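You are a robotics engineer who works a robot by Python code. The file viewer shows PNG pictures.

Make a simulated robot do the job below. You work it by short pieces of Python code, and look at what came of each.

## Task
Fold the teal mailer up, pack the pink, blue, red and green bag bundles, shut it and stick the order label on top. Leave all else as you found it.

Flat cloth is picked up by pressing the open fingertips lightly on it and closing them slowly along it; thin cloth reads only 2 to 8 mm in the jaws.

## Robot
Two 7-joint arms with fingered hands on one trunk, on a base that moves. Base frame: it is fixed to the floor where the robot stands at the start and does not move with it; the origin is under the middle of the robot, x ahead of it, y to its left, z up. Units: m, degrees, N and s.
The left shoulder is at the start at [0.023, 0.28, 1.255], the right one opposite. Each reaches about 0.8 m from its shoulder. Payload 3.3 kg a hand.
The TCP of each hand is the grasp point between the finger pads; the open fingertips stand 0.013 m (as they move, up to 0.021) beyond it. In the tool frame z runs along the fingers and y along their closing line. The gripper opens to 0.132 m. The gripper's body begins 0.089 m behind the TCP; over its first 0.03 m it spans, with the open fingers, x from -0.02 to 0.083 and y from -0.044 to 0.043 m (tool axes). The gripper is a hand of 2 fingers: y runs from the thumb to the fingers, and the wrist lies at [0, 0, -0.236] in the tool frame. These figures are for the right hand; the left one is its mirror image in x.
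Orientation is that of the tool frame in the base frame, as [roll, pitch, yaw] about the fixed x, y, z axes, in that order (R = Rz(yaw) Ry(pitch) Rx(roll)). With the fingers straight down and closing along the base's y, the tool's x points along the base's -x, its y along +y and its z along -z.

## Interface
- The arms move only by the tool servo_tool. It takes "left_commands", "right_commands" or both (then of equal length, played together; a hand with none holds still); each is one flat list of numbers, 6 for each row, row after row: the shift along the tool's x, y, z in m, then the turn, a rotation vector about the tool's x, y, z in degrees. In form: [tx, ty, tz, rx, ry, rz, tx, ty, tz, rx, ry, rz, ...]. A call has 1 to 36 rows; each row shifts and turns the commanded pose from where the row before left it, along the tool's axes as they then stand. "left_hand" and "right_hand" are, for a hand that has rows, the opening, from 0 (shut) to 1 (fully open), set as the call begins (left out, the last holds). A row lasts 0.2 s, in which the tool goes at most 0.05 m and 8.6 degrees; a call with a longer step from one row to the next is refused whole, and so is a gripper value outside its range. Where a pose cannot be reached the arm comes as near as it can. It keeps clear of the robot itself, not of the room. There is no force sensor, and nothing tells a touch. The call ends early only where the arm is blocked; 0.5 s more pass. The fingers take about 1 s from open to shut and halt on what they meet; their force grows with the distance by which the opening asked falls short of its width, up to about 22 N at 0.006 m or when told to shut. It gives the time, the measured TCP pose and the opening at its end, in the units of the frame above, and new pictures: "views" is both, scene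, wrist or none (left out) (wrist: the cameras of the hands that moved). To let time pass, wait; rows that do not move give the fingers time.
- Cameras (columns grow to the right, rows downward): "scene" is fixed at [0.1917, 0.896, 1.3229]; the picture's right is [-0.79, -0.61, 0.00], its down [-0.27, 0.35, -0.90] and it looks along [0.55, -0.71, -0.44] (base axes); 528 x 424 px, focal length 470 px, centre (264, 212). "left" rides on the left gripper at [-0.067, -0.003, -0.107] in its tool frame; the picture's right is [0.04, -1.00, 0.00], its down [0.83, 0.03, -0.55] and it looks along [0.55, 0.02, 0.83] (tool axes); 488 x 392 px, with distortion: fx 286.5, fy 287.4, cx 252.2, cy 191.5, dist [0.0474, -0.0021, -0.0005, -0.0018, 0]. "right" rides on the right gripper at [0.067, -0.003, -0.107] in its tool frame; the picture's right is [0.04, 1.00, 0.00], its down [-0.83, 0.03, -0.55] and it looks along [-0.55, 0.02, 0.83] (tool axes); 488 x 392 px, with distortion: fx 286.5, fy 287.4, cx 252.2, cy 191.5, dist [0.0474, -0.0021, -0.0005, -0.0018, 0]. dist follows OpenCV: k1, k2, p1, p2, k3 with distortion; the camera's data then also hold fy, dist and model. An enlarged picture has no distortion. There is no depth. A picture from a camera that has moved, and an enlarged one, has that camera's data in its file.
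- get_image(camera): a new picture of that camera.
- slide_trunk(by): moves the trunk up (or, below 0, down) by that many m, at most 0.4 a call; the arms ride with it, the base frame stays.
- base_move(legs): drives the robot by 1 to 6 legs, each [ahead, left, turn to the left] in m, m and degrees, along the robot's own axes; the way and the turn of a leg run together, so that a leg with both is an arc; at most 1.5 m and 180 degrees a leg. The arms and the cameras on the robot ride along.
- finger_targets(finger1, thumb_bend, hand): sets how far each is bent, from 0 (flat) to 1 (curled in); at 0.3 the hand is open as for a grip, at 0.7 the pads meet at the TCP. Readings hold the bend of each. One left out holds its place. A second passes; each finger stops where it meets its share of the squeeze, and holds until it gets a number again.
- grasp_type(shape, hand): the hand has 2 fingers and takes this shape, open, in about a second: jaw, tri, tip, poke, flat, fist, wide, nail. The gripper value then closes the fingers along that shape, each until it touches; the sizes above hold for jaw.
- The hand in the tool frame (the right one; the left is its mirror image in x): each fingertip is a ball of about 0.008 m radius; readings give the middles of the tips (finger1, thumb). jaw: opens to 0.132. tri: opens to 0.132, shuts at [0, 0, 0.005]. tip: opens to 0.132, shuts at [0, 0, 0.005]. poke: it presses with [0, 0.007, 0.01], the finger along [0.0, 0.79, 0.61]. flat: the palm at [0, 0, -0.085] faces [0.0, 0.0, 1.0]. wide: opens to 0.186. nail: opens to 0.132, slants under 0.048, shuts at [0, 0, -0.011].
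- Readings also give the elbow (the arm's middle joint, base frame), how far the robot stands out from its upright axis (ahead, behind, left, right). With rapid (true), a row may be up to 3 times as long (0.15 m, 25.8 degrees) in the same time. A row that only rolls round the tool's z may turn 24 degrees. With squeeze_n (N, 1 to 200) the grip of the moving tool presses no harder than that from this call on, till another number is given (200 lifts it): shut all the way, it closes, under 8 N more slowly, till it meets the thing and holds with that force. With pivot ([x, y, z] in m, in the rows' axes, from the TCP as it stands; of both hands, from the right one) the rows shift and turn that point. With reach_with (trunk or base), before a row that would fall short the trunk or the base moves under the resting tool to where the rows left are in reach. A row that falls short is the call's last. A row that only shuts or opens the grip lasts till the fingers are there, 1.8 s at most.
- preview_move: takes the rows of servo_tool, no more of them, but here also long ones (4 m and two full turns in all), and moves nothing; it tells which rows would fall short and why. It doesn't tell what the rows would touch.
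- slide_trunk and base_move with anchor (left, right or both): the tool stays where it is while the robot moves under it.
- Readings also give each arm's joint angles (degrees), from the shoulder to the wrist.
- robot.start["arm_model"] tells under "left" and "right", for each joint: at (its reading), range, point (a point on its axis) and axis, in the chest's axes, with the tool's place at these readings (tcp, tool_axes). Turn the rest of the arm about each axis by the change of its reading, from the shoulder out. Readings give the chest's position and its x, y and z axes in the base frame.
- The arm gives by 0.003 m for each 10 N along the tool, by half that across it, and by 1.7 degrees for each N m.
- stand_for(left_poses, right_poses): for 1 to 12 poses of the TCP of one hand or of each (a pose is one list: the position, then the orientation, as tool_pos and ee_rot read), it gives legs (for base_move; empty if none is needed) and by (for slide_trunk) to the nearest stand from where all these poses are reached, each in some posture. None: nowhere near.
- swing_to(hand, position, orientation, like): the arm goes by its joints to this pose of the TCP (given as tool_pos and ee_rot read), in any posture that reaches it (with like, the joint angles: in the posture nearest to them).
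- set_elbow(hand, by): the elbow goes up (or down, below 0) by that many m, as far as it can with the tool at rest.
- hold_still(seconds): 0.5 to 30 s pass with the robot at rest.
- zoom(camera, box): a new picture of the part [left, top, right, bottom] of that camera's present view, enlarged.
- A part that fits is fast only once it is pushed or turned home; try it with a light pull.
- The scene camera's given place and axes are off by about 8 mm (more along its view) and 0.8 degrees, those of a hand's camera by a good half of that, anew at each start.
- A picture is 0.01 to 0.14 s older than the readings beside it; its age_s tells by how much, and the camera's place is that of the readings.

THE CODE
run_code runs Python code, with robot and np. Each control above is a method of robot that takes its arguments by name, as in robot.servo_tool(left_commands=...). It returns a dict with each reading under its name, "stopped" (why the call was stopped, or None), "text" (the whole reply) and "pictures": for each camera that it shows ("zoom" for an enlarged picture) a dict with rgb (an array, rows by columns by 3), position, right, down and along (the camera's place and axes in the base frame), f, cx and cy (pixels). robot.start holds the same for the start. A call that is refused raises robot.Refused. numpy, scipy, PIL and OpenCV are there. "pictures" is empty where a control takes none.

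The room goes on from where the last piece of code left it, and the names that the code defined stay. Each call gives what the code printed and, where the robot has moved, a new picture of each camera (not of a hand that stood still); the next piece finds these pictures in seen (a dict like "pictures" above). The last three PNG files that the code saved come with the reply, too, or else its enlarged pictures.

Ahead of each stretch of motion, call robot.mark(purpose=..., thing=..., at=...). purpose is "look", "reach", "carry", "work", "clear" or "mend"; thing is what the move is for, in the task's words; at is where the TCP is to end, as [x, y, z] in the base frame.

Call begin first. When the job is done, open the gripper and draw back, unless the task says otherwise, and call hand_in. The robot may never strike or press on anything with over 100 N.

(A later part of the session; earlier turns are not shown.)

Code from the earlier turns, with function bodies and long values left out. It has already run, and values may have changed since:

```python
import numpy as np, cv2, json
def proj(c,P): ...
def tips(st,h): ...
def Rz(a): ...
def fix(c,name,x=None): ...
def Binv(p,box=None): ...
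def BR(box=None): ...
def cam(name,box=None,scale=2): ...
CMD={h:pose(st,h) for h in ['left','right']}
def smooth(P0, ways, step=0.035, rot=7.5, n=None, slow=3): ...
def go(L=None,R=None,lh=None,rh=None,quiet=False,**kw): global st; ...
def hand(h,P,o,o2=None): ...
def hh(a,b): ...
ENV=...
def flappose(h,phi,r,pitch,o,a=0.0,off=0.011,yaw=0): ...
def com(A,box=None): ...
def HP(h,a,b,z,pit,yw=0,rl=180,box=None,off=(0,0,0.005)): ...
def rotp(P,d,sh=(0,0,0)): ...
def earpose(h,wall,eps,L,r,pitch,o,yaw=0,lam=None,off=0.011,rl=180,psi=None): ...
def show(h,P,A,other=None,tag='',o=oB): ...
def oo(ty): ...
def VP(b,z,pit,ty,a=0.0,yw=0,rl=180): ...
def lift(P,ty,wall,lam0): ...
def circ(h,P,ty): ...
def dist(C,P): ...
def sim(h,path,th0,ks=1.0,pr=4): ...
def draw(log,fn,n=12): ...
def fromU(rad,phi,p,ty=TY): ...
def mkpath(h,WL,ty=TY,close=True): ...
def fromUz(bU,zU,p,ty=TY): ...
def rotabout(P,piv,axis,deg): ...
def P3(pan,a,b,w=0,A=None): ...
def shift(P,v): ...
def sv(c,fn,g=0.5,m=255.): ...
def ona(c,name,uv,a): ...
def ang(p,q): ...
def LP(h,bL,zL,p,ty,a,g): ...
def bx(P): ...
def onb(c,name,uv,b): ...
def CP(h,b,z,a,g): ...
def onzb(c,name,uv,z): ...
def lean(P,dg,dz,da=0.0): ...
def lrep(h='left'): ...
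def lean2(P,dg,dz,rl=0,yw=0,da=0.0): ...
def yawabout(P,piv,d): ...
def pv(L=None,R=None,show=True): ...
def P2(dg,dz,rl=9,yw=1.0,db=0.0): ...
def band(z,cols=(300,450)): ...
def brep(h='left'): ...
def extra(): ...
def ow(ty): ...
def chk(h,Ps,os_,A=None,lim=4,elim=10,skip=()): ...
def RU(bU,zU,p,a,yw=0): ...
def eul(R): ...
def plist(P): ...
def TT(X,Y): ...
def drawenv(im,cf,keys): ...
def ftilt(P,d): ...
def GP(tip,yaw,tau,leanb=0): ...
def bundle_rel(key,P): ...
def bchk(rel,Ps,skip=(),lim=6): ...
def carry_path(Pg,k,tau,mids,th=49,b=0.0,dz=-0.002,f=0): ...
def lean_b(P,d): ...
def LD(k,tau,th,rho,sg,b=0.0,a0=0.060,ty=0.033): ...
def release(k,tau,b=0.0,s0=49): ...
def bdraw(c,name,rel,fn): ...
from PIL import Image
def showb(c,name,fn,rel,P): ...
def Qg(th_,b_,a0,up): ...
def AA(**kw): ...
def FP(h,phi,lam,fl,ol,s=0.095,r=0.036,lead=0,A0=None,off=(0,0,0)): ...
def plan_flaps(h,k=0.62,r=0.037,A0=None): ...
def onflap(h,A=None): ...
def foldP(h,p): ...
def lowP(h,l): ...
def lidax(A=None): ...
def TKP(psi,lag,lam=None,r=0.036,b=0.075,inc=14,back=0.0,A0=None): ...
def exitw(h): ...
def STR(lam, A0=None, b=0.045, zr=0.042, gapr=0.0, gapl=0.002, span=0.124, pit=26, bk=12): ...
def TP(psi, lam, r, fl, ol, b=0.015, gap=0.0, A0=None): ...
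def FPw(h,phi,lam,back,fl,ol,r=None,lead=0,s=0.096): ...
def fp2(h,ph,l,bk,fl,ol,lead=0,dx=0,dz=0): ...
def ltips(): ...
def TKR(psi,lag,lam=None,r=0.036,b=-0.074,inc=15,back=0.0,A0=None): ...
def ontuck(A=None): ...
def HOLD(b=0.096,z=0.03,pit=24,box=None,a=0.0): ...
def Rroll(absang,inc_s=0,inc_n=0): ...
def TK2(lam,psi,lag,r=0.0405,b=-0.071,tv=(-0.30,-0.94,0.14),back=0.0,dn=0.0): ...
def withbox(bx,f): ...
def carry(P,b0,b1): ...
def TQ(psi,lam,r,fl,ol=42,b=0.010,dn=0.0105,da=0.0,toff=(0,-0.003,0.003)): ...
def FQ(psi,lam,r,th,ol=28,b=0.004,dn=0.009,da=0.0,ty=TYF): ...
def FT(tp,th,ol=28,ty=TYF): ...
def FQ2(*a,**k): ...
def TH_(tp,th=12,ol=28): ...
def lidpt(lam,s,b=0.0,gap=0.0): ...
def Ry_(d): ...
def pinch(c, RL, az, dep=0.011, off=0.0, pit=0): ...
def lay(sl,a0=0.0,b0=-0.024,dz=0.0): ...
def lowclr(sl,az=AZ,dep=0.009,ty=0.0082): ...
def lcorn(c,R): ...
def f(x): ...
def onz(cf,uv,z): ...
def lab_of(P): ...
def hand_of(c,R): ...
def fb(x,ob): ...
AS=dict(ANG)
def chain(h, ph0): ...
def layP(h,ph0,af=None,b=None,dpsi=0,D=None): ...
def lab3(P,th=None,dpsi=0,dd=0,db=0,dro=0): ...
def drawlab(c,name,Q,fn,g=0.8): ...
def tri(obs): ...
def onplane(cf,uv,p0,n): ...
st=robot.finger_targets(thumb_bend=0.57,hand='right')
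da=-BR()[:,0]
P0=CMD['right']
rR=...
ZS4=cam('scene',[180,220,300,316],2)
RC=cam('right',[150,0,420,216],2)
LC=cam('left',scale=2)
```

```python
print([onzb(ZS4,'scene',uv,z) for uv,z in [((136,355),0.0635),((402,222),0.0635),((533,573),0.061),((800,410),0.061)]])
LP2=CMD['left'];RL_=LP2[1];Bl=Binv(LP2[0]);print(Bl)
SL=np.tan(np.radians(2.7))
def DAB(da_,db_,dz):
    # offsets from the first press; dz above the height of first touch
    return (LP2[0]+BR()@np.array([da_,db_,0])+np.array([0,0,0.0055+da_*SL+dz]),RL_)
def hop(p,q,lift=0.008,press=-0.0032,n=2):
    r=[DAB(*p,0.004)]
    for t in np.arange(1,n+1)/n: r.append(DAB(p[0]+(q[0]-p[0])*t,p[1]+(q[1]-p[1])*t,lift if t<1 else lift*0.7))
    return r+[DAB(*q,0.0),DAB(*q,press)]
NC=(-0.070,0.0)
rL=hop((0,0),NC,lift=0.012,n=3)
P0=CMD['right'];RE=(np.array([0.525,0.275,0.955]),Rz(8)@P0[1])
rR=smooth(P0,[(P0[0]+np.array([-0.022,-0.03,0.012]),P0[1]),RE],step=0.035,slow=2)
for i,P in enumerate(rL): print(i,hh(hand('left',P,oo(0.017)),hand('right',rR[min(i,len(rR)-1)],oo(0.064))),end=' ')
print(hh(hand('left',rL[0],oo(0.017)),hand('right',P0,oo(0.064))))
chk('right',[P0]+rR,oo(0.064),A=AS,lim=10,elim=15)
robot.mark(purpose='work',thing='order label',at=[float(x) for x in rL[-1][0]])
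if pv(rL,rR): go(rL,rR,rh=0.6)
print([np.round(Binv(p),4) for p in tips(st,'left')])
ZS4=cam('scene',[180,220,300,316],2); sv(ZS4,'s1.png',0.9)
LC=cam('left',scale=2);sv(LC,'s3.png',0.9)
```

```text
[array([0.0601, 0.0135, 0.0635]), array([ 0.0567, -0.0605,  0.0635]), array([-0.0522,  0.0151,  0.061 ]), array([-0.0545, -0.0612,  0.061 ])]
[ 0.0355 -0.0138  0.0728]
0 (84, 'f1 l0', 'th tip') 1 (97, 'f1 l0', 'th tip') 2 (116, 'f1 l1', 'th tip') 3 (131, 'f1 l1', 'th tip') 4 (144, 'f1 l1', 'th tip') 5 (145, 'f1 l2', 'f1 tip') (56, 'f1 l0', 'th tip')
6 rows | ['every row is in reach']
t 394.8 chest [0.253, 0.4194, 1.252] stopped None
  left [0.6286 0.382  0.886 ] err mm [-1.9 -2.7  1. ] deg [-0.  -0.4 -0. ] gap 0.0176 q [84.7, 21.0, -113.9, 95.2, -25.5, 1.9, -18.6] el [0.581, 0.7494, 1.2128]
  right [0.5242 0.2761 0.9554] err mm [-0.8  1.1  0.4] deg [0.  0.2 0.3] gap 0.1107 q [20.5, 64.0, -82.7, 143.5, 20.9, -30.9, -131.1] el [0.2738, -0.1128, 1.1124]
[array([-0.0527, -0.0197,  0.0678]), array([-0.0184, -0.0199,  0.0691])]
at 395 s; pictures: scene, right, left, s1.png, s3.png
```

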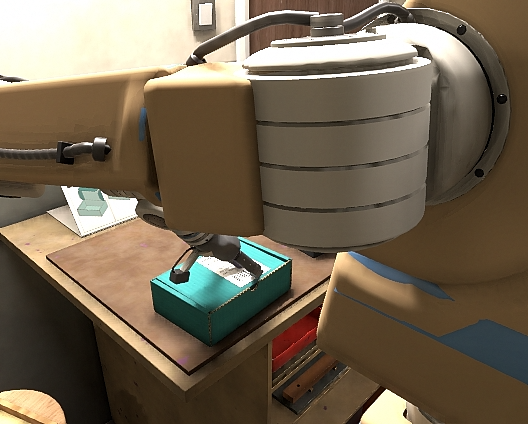

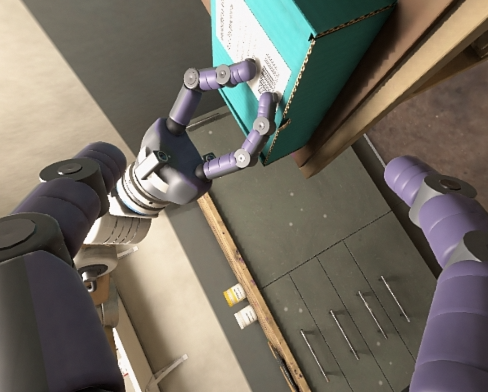

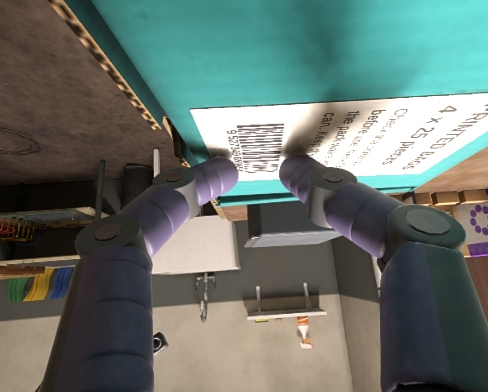

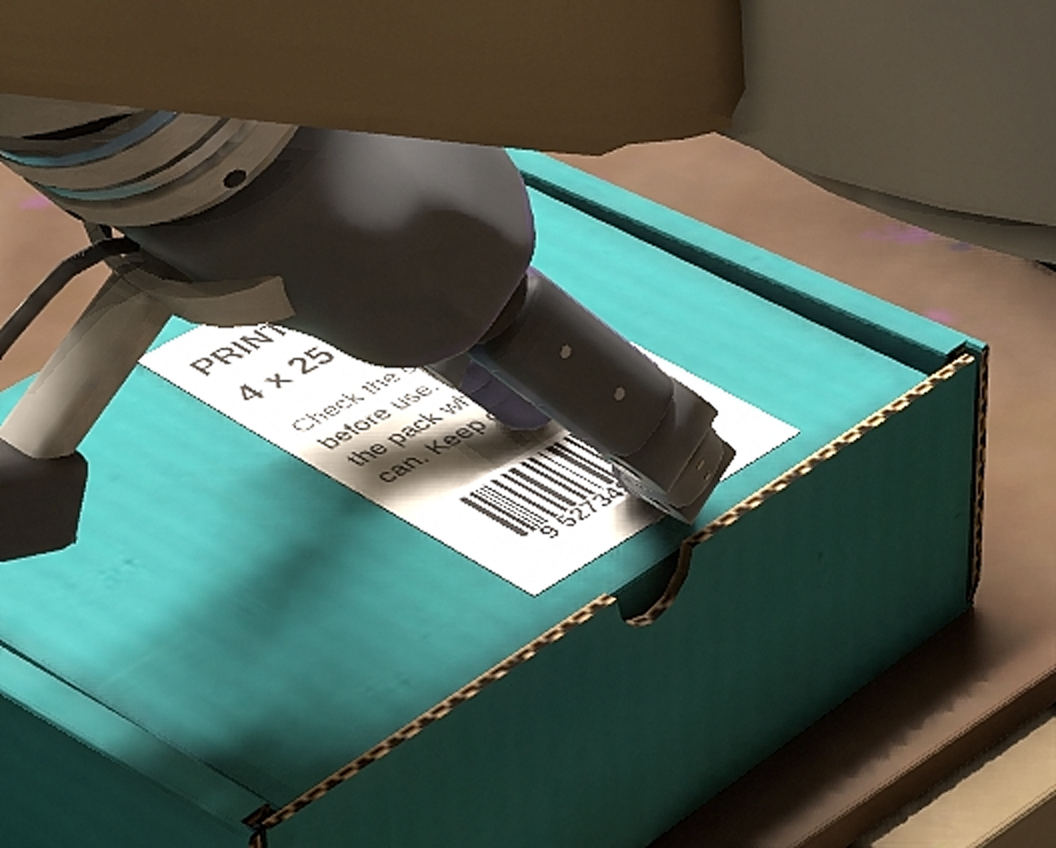

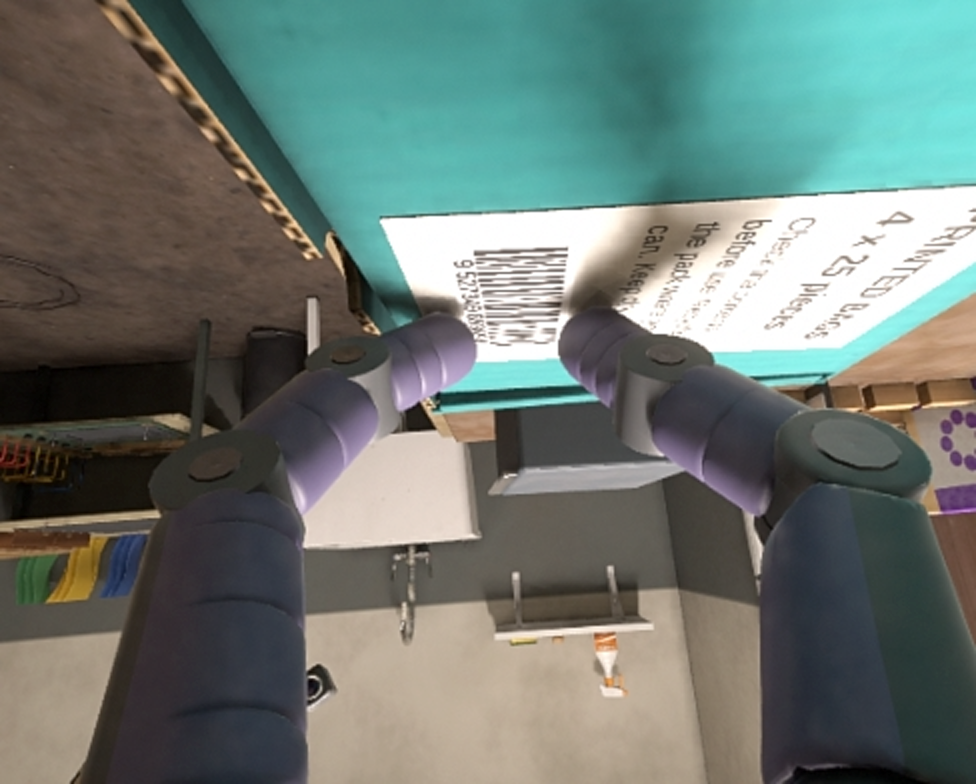

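```python
seq=[NC,(-0.068,0.025),(-0.068,-0.031),(-0.002,-0.030),(-0.002,0.026)]
rL=[]
for p,q in zip(seq[:-1],seq[1:]):
    d=np.hypot(p[0]-q[0],p[1]-q[1])
    r=[DAB(*p,0.006)]+([DAB((p[0]+q[0])/2,(p[1]+q[1])/2,0.010)] if d>0.03 else [])+[DAB(*q,0.008),DAB(*q,0.001),DAB(*q,-0.004),DAB(*q,-0.0042)]
    rL+=r
chk('left',rL,oo(0.017),A=AA(lid=92.5),lim=4,elim=15,skip=('lid','tuck','dl','dr'))
print(len(rL),max(np.linalg.norm(a[0]-b[0]) for a,b in zip([CMD['left']]+rL[:-1],rL)))
robot.mark(purpose='work',thing='order label',at=[float(x) for x in rL[-1][0]])
if pv(rL,None): go(rL,None)
print([np.round(Binv(p),4) for p in tips(st,'left')])
ZS4=cam('scene',[180,220,300,316],2); sv(ZS4,'s1.png',0.9)
LC=cam('left',scale=2);sv(LC,'s3.png',0.9)
```

```text
23 0.033468220873506274
23 rows | ['every row is in reach']
t 399.9 chest [0.2542, 0.4202, 1.2561] stopped None
  left [0.7008 0.4046 0.8895] err mm [ 1.3 -3.2  2.3] deg [ 0.1 -0.4 -0.1] gap 0.0192 q [84.6, 19.6, -113.2, 77.3, -27.4, 17.0, -25.7] el [0.5843, 0.7445, 1.2136]
  right [0.5237 0.2759 0.9553] err mm [-1.3  0.9  0.3] deg [0.  0.2 0.3] gap 0.1107 q [20.0, 63.9, -82.8, 143.1, 21.3, -30.4, -131.6] el [0.2689, -0.1119, 1.1144]
[array([0.0185, 0.0059, 0.0713]), array([0.0526, 0.0058, 0.0742])]
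at 400 s; pictures: scene, left, s1.png, s3.png
```

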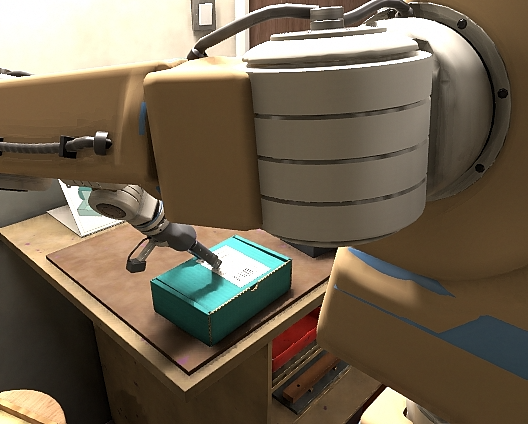

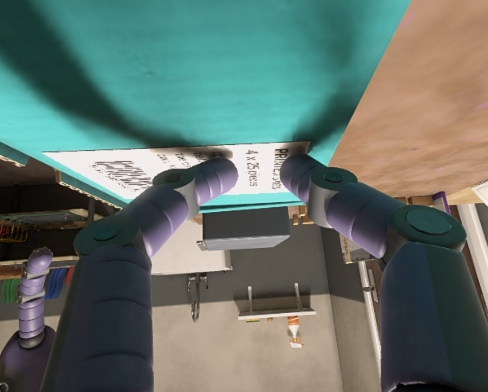

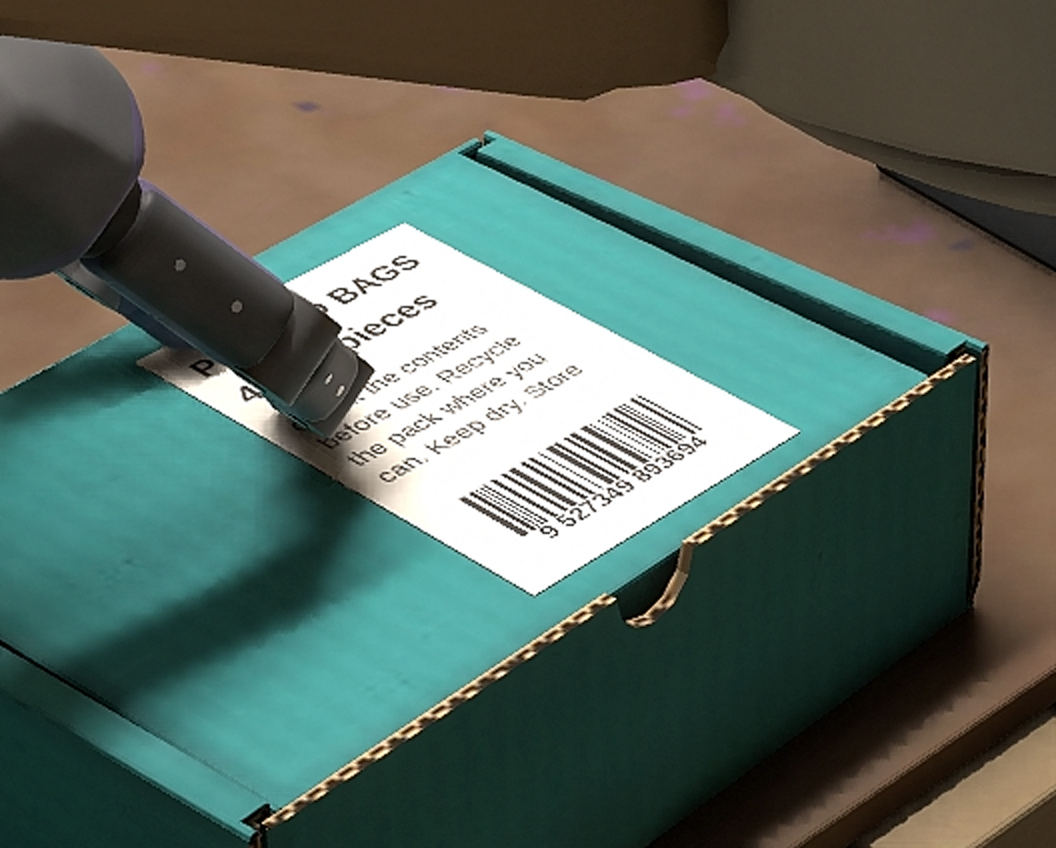

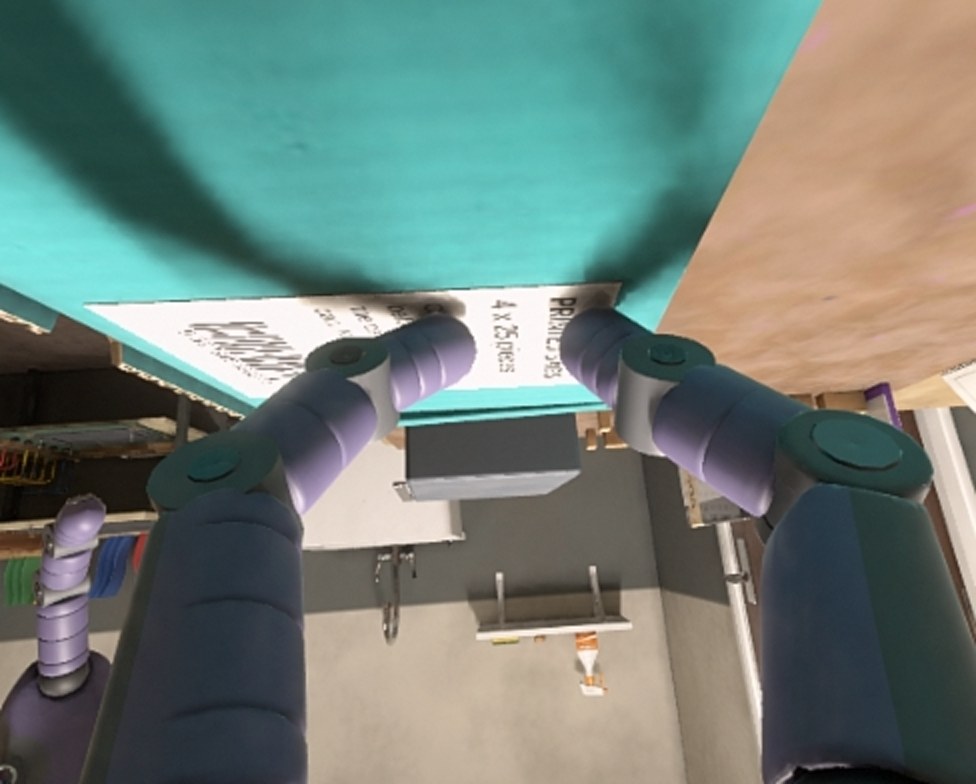

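```python
P0=CMD['left']
u1=shift(P0,np.array([0,0.001,0.010]));u2=shift(P0,np.array([-0.002,0.010,0.032]))
LE_=(np.array([0.635,0.545,0.995]),P0[1])
robot.mark(purpose='clear',thing='teal mailer',at=[float(x) for x in LE_[0]])
r2=smooth(u2,[(u2[0]+np.array([-0.012,0.035,0.03]),P0[1]),LE_],step=0.04,slow=2)
chk('left',[u2]+r2,oo(0.07),A=AA(lid=92.5),lim=12,elim=20)
if pv([u1,u2]+r2,None):
    go([u1,u2],None,quiet=True); go(r2,None,lh=0.65)
ZS4=cam('scene',[135,215,335,375],3); sv(ZS4,'s1.png',0.9)
LC=cam('left',scale=3);sv(LC,'s3.png',0.8)
```

```text
8 rows | ['every row is in reach']
t 403.7 chest [0.252, 0.4213, 1.2553] stopped None
  left [0.6368 0.5427 0.9955] err mm [ 1.8 -2.3  0.5] deg [ 0.3 -0.4 -0. ] gap 0.1202 q [102.8, 52.5, -113.4, 113.6, -37.5, 17.6, -23.8] el [0.5145, 0.8949, 1.2883]
  right [0.5245 0.2764 0.9559] err mm [-0.5  1.4  0.9] deg [-0.1  0.2  0.3] gap 0.1107 q [20.1, 63.9, -82.8, 143.0, 21.2, -30.4, -131.6] el [0.2689, -0.1119, 1.1144]
at 404 s; pictures: scene, left, s1.png, s3.png
```

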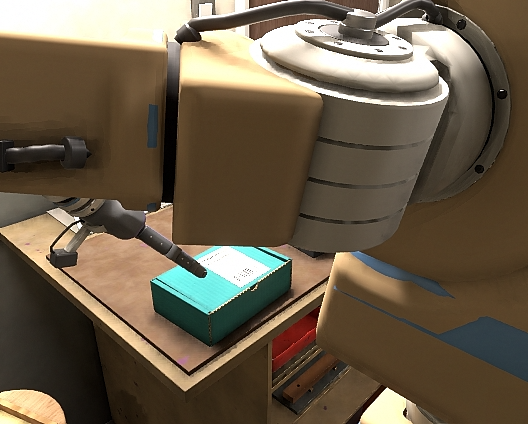

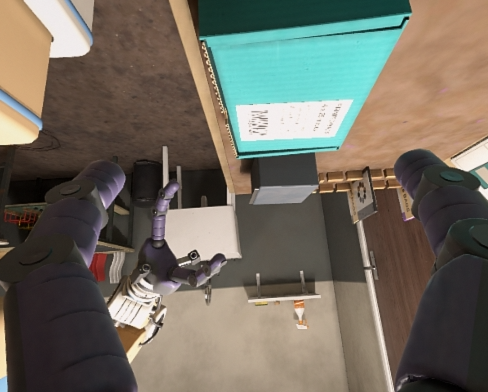

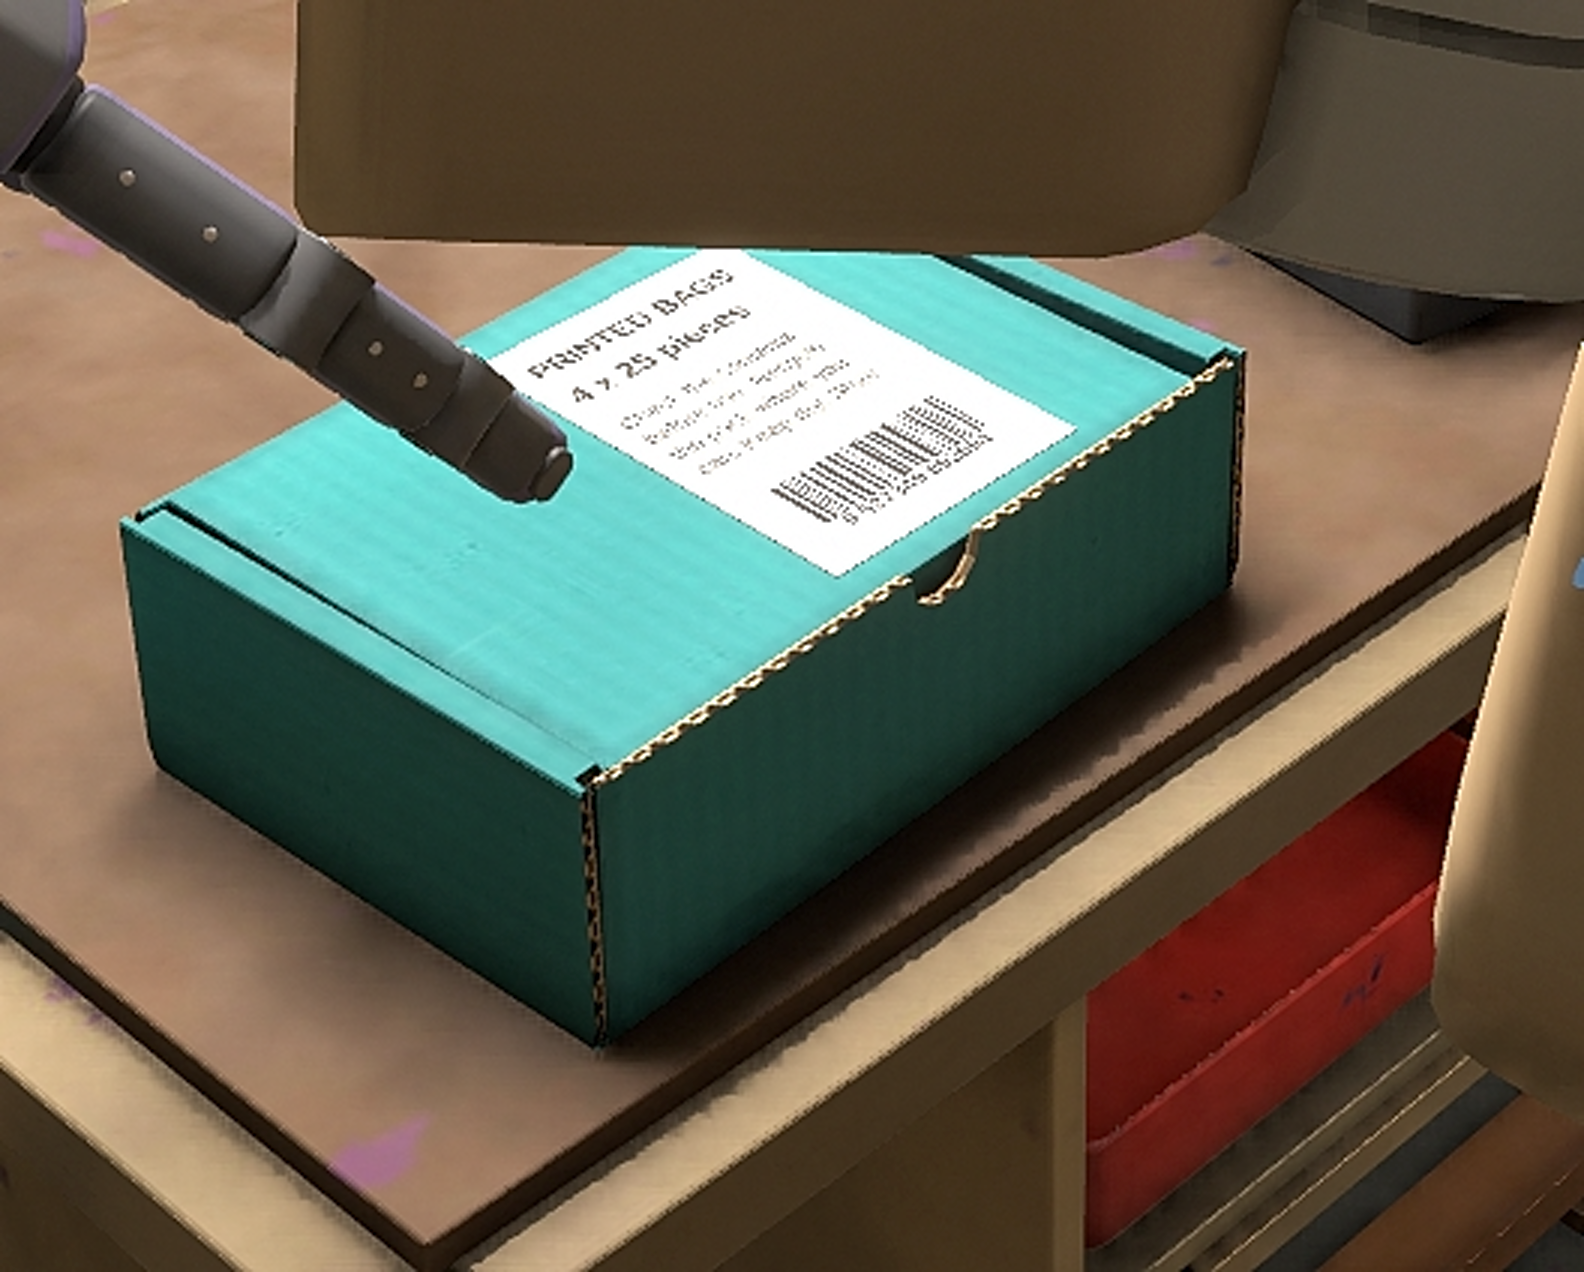

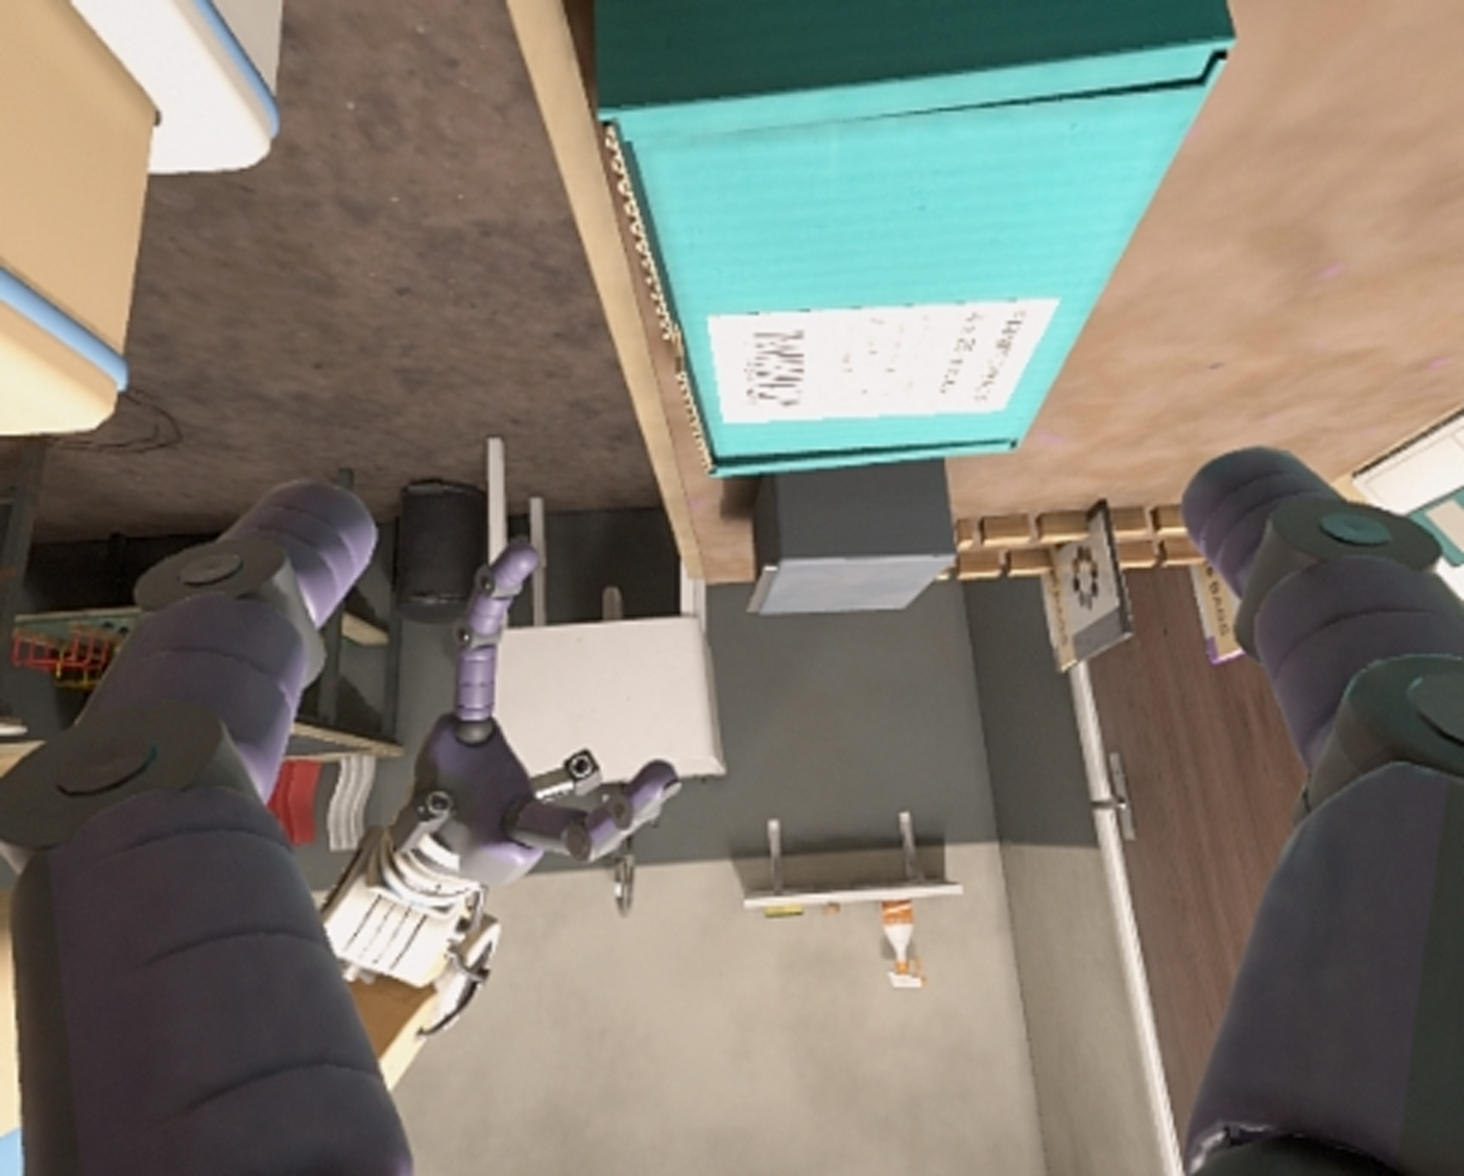

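```python
a0=cam('scene',[135,215,335,375],1)['rgb'].astype(float)
st=robot.hold_still(seconds=4)
a1=cam('scene',[135,215,335,375],1)['rgb'].astype(float)
d=cv2.GaussianBlur(np.abs(a1-a0).mean(2),(0,0),2);print('change',d.mean(),d.max())
z=cam('left',[230,120,470,300],3);im=(255*(z['rgb']/255.)**0.8).astype(np.uint8).copy();drawenv(im,fix(z,'left'),['printer','black','purple','card']);Image.fromarray(im).save('s3.png')
z=cam('right',scale=2);sv(z,'s2.png',0.8)
z=cam('left',[190,0,420,184],2);sv(z,'s1.png',1.1)
```

```text
change 1.7386098169359714 60.85173503885059
at 408 s; pictures: scene, s3.png, s2.png, s1.png
```

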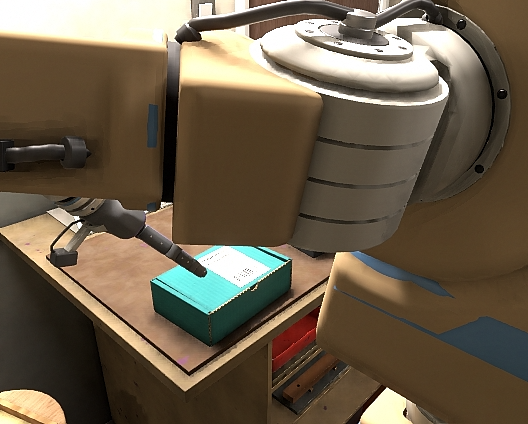

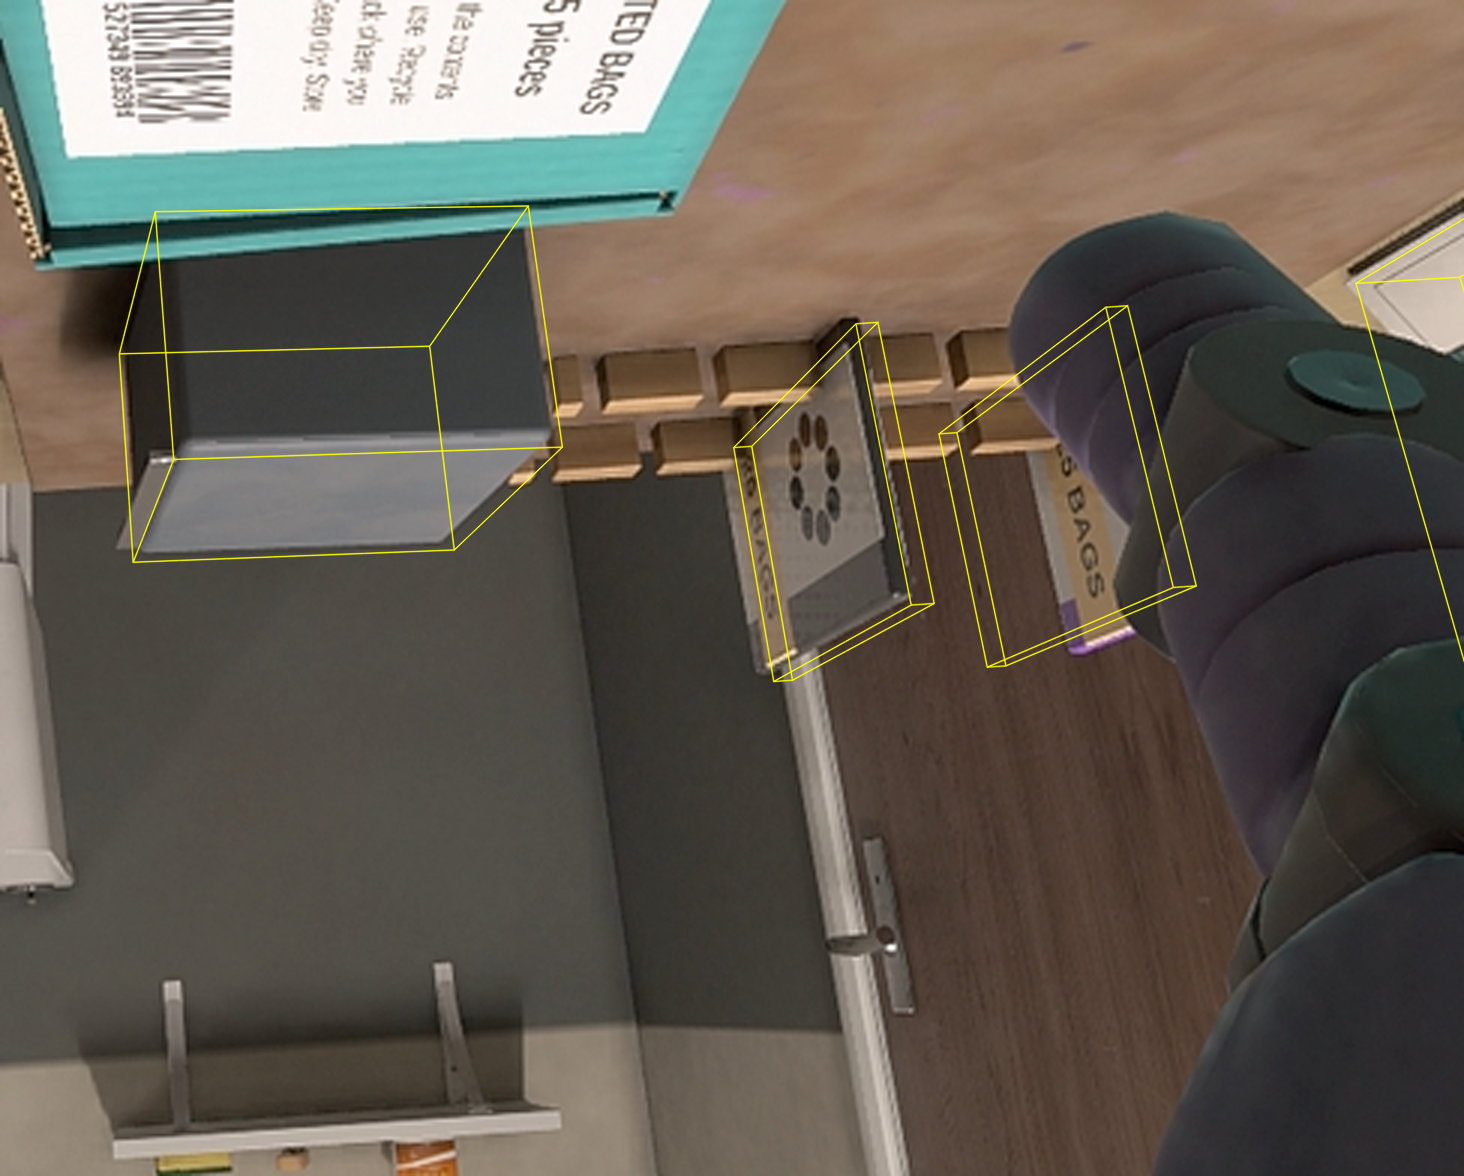

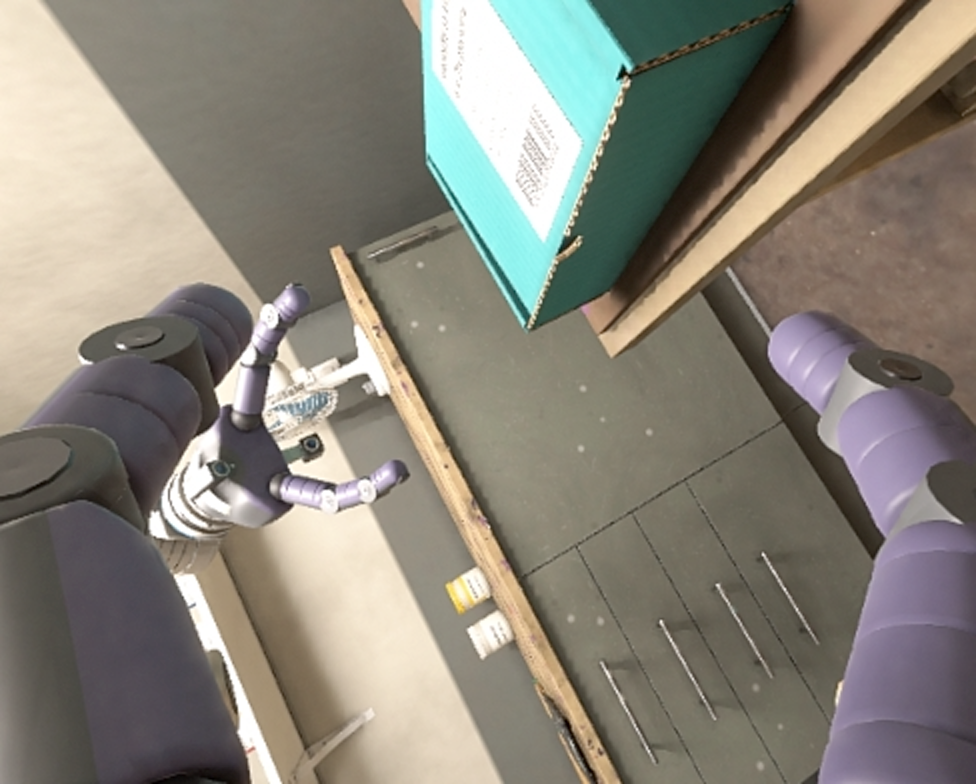

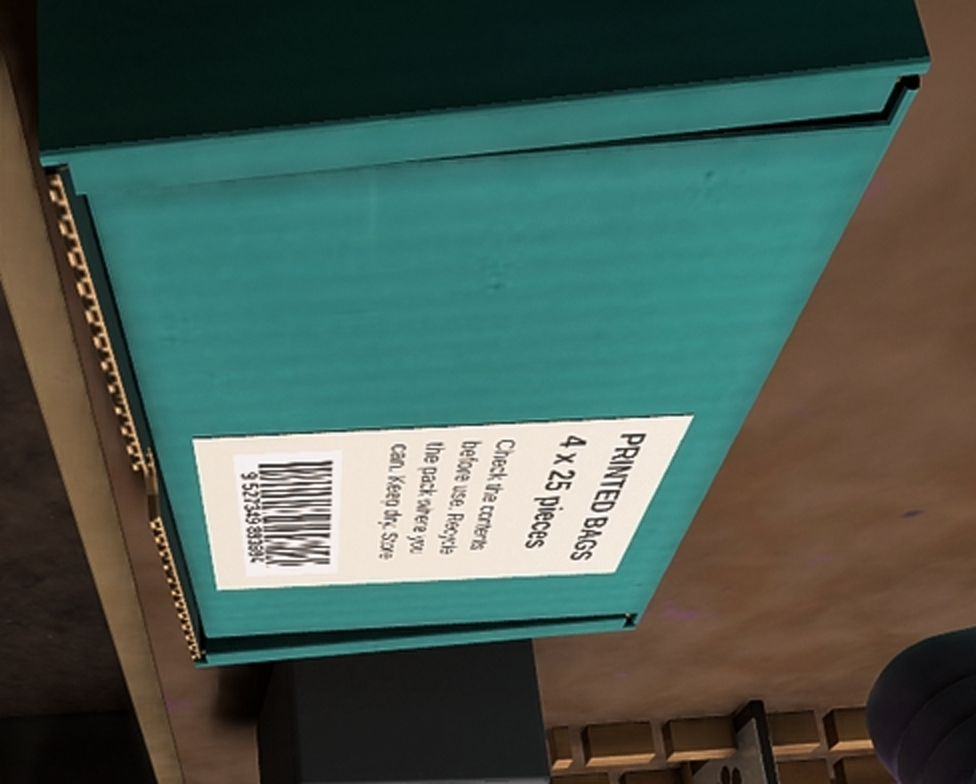

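```python
import json
print('largest change at',np.unravel_index(d.argmax(),d.shape),'box region max',d[130:340,130:400].max(), d.shape)
j=json.load(open('pics/011_zoom.json'));print({k:j[k] for k in j if k!='rgb'})
c0={k:(np.array(v) if isinstance(v,list) else v) for k,v in j.items()}
try:
    cf0=fix(c0,'scene');s=528/1000
    zl=cam('left',[230,120,470,300],3);cfl=fix(zl,'left')
    for nm,uv0,uv1 in [('purple top right',((1273-1000)*s,95*s),(1072,655)),('black top right',((1477-1000)*s,153*s),(760,673)),('black top left',((1268-1000)*s,232*s),(905,597))]:
        p=tri([(cf0,uv0),(cfl,uv1)]);print(nm,np.round(p,4),'ray misfit mm',np.round(np.linalg.norm(proj(cfl,p)[0]-uv1)*np.linalg.norm(p-cfl['position'])/cfl['f']*2000,1))
    print(ENV['purple'],ENV['black'])
except Exception as e: print(e)
```

```text
largest change at (np.int64(124), np.int64(167)) box region max 58.042094516294135 (424, 528)
{'position': [0.1917, 0.896, 1.3229], 'right': [-0.7924, -0.6099, 0.0], 'down': [-0.27, 0.3508, -0.8967], 'along': [0.5469, -0.7106, -0.4427], 'f': 1372.9, 'cx': 129.5, 'cy': 254.4, 'age_s': 0.116}
purple top right [ 0.9605 -0.1203  0.9168] ray misfit mm 8.9
black top right [ 0.8299 -0.1109  0.9152] ray misfit mm 8.0
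black top left [0.847  0.0334 0.9148] ray misfit mm 5.1
(array([ 0.937 , -0.0545,  0.8625]), array([[ 0.0948, -0.9955,  0.    ],
       [ 0.9955,  0.0948,  0.    ],
       [ 0.    ,  0.    ,  1.    ]]), array([0.0738, 0.004 , 0.0525])) (array([ 0.846 , -0.0455,  0.8625]), array([[ 0.0948, -0.9955,  0.    ],
       [ 0.9955,  0.0948,  0.    ],
       [ 0.    ,  0.    ,  1.    ]]), array([0.0738, 0.004 , 0.0525]))
at 408 s; pictures: 1088_zoom.png
```

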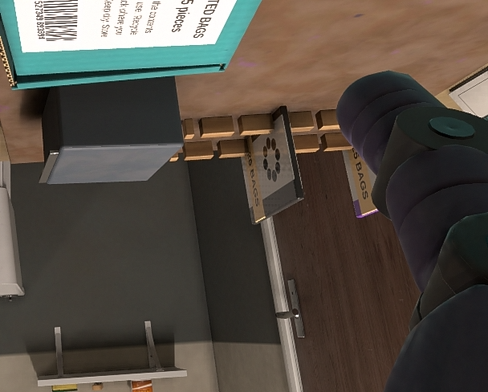

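Request:
hand_in()

```text
Handed in.
```

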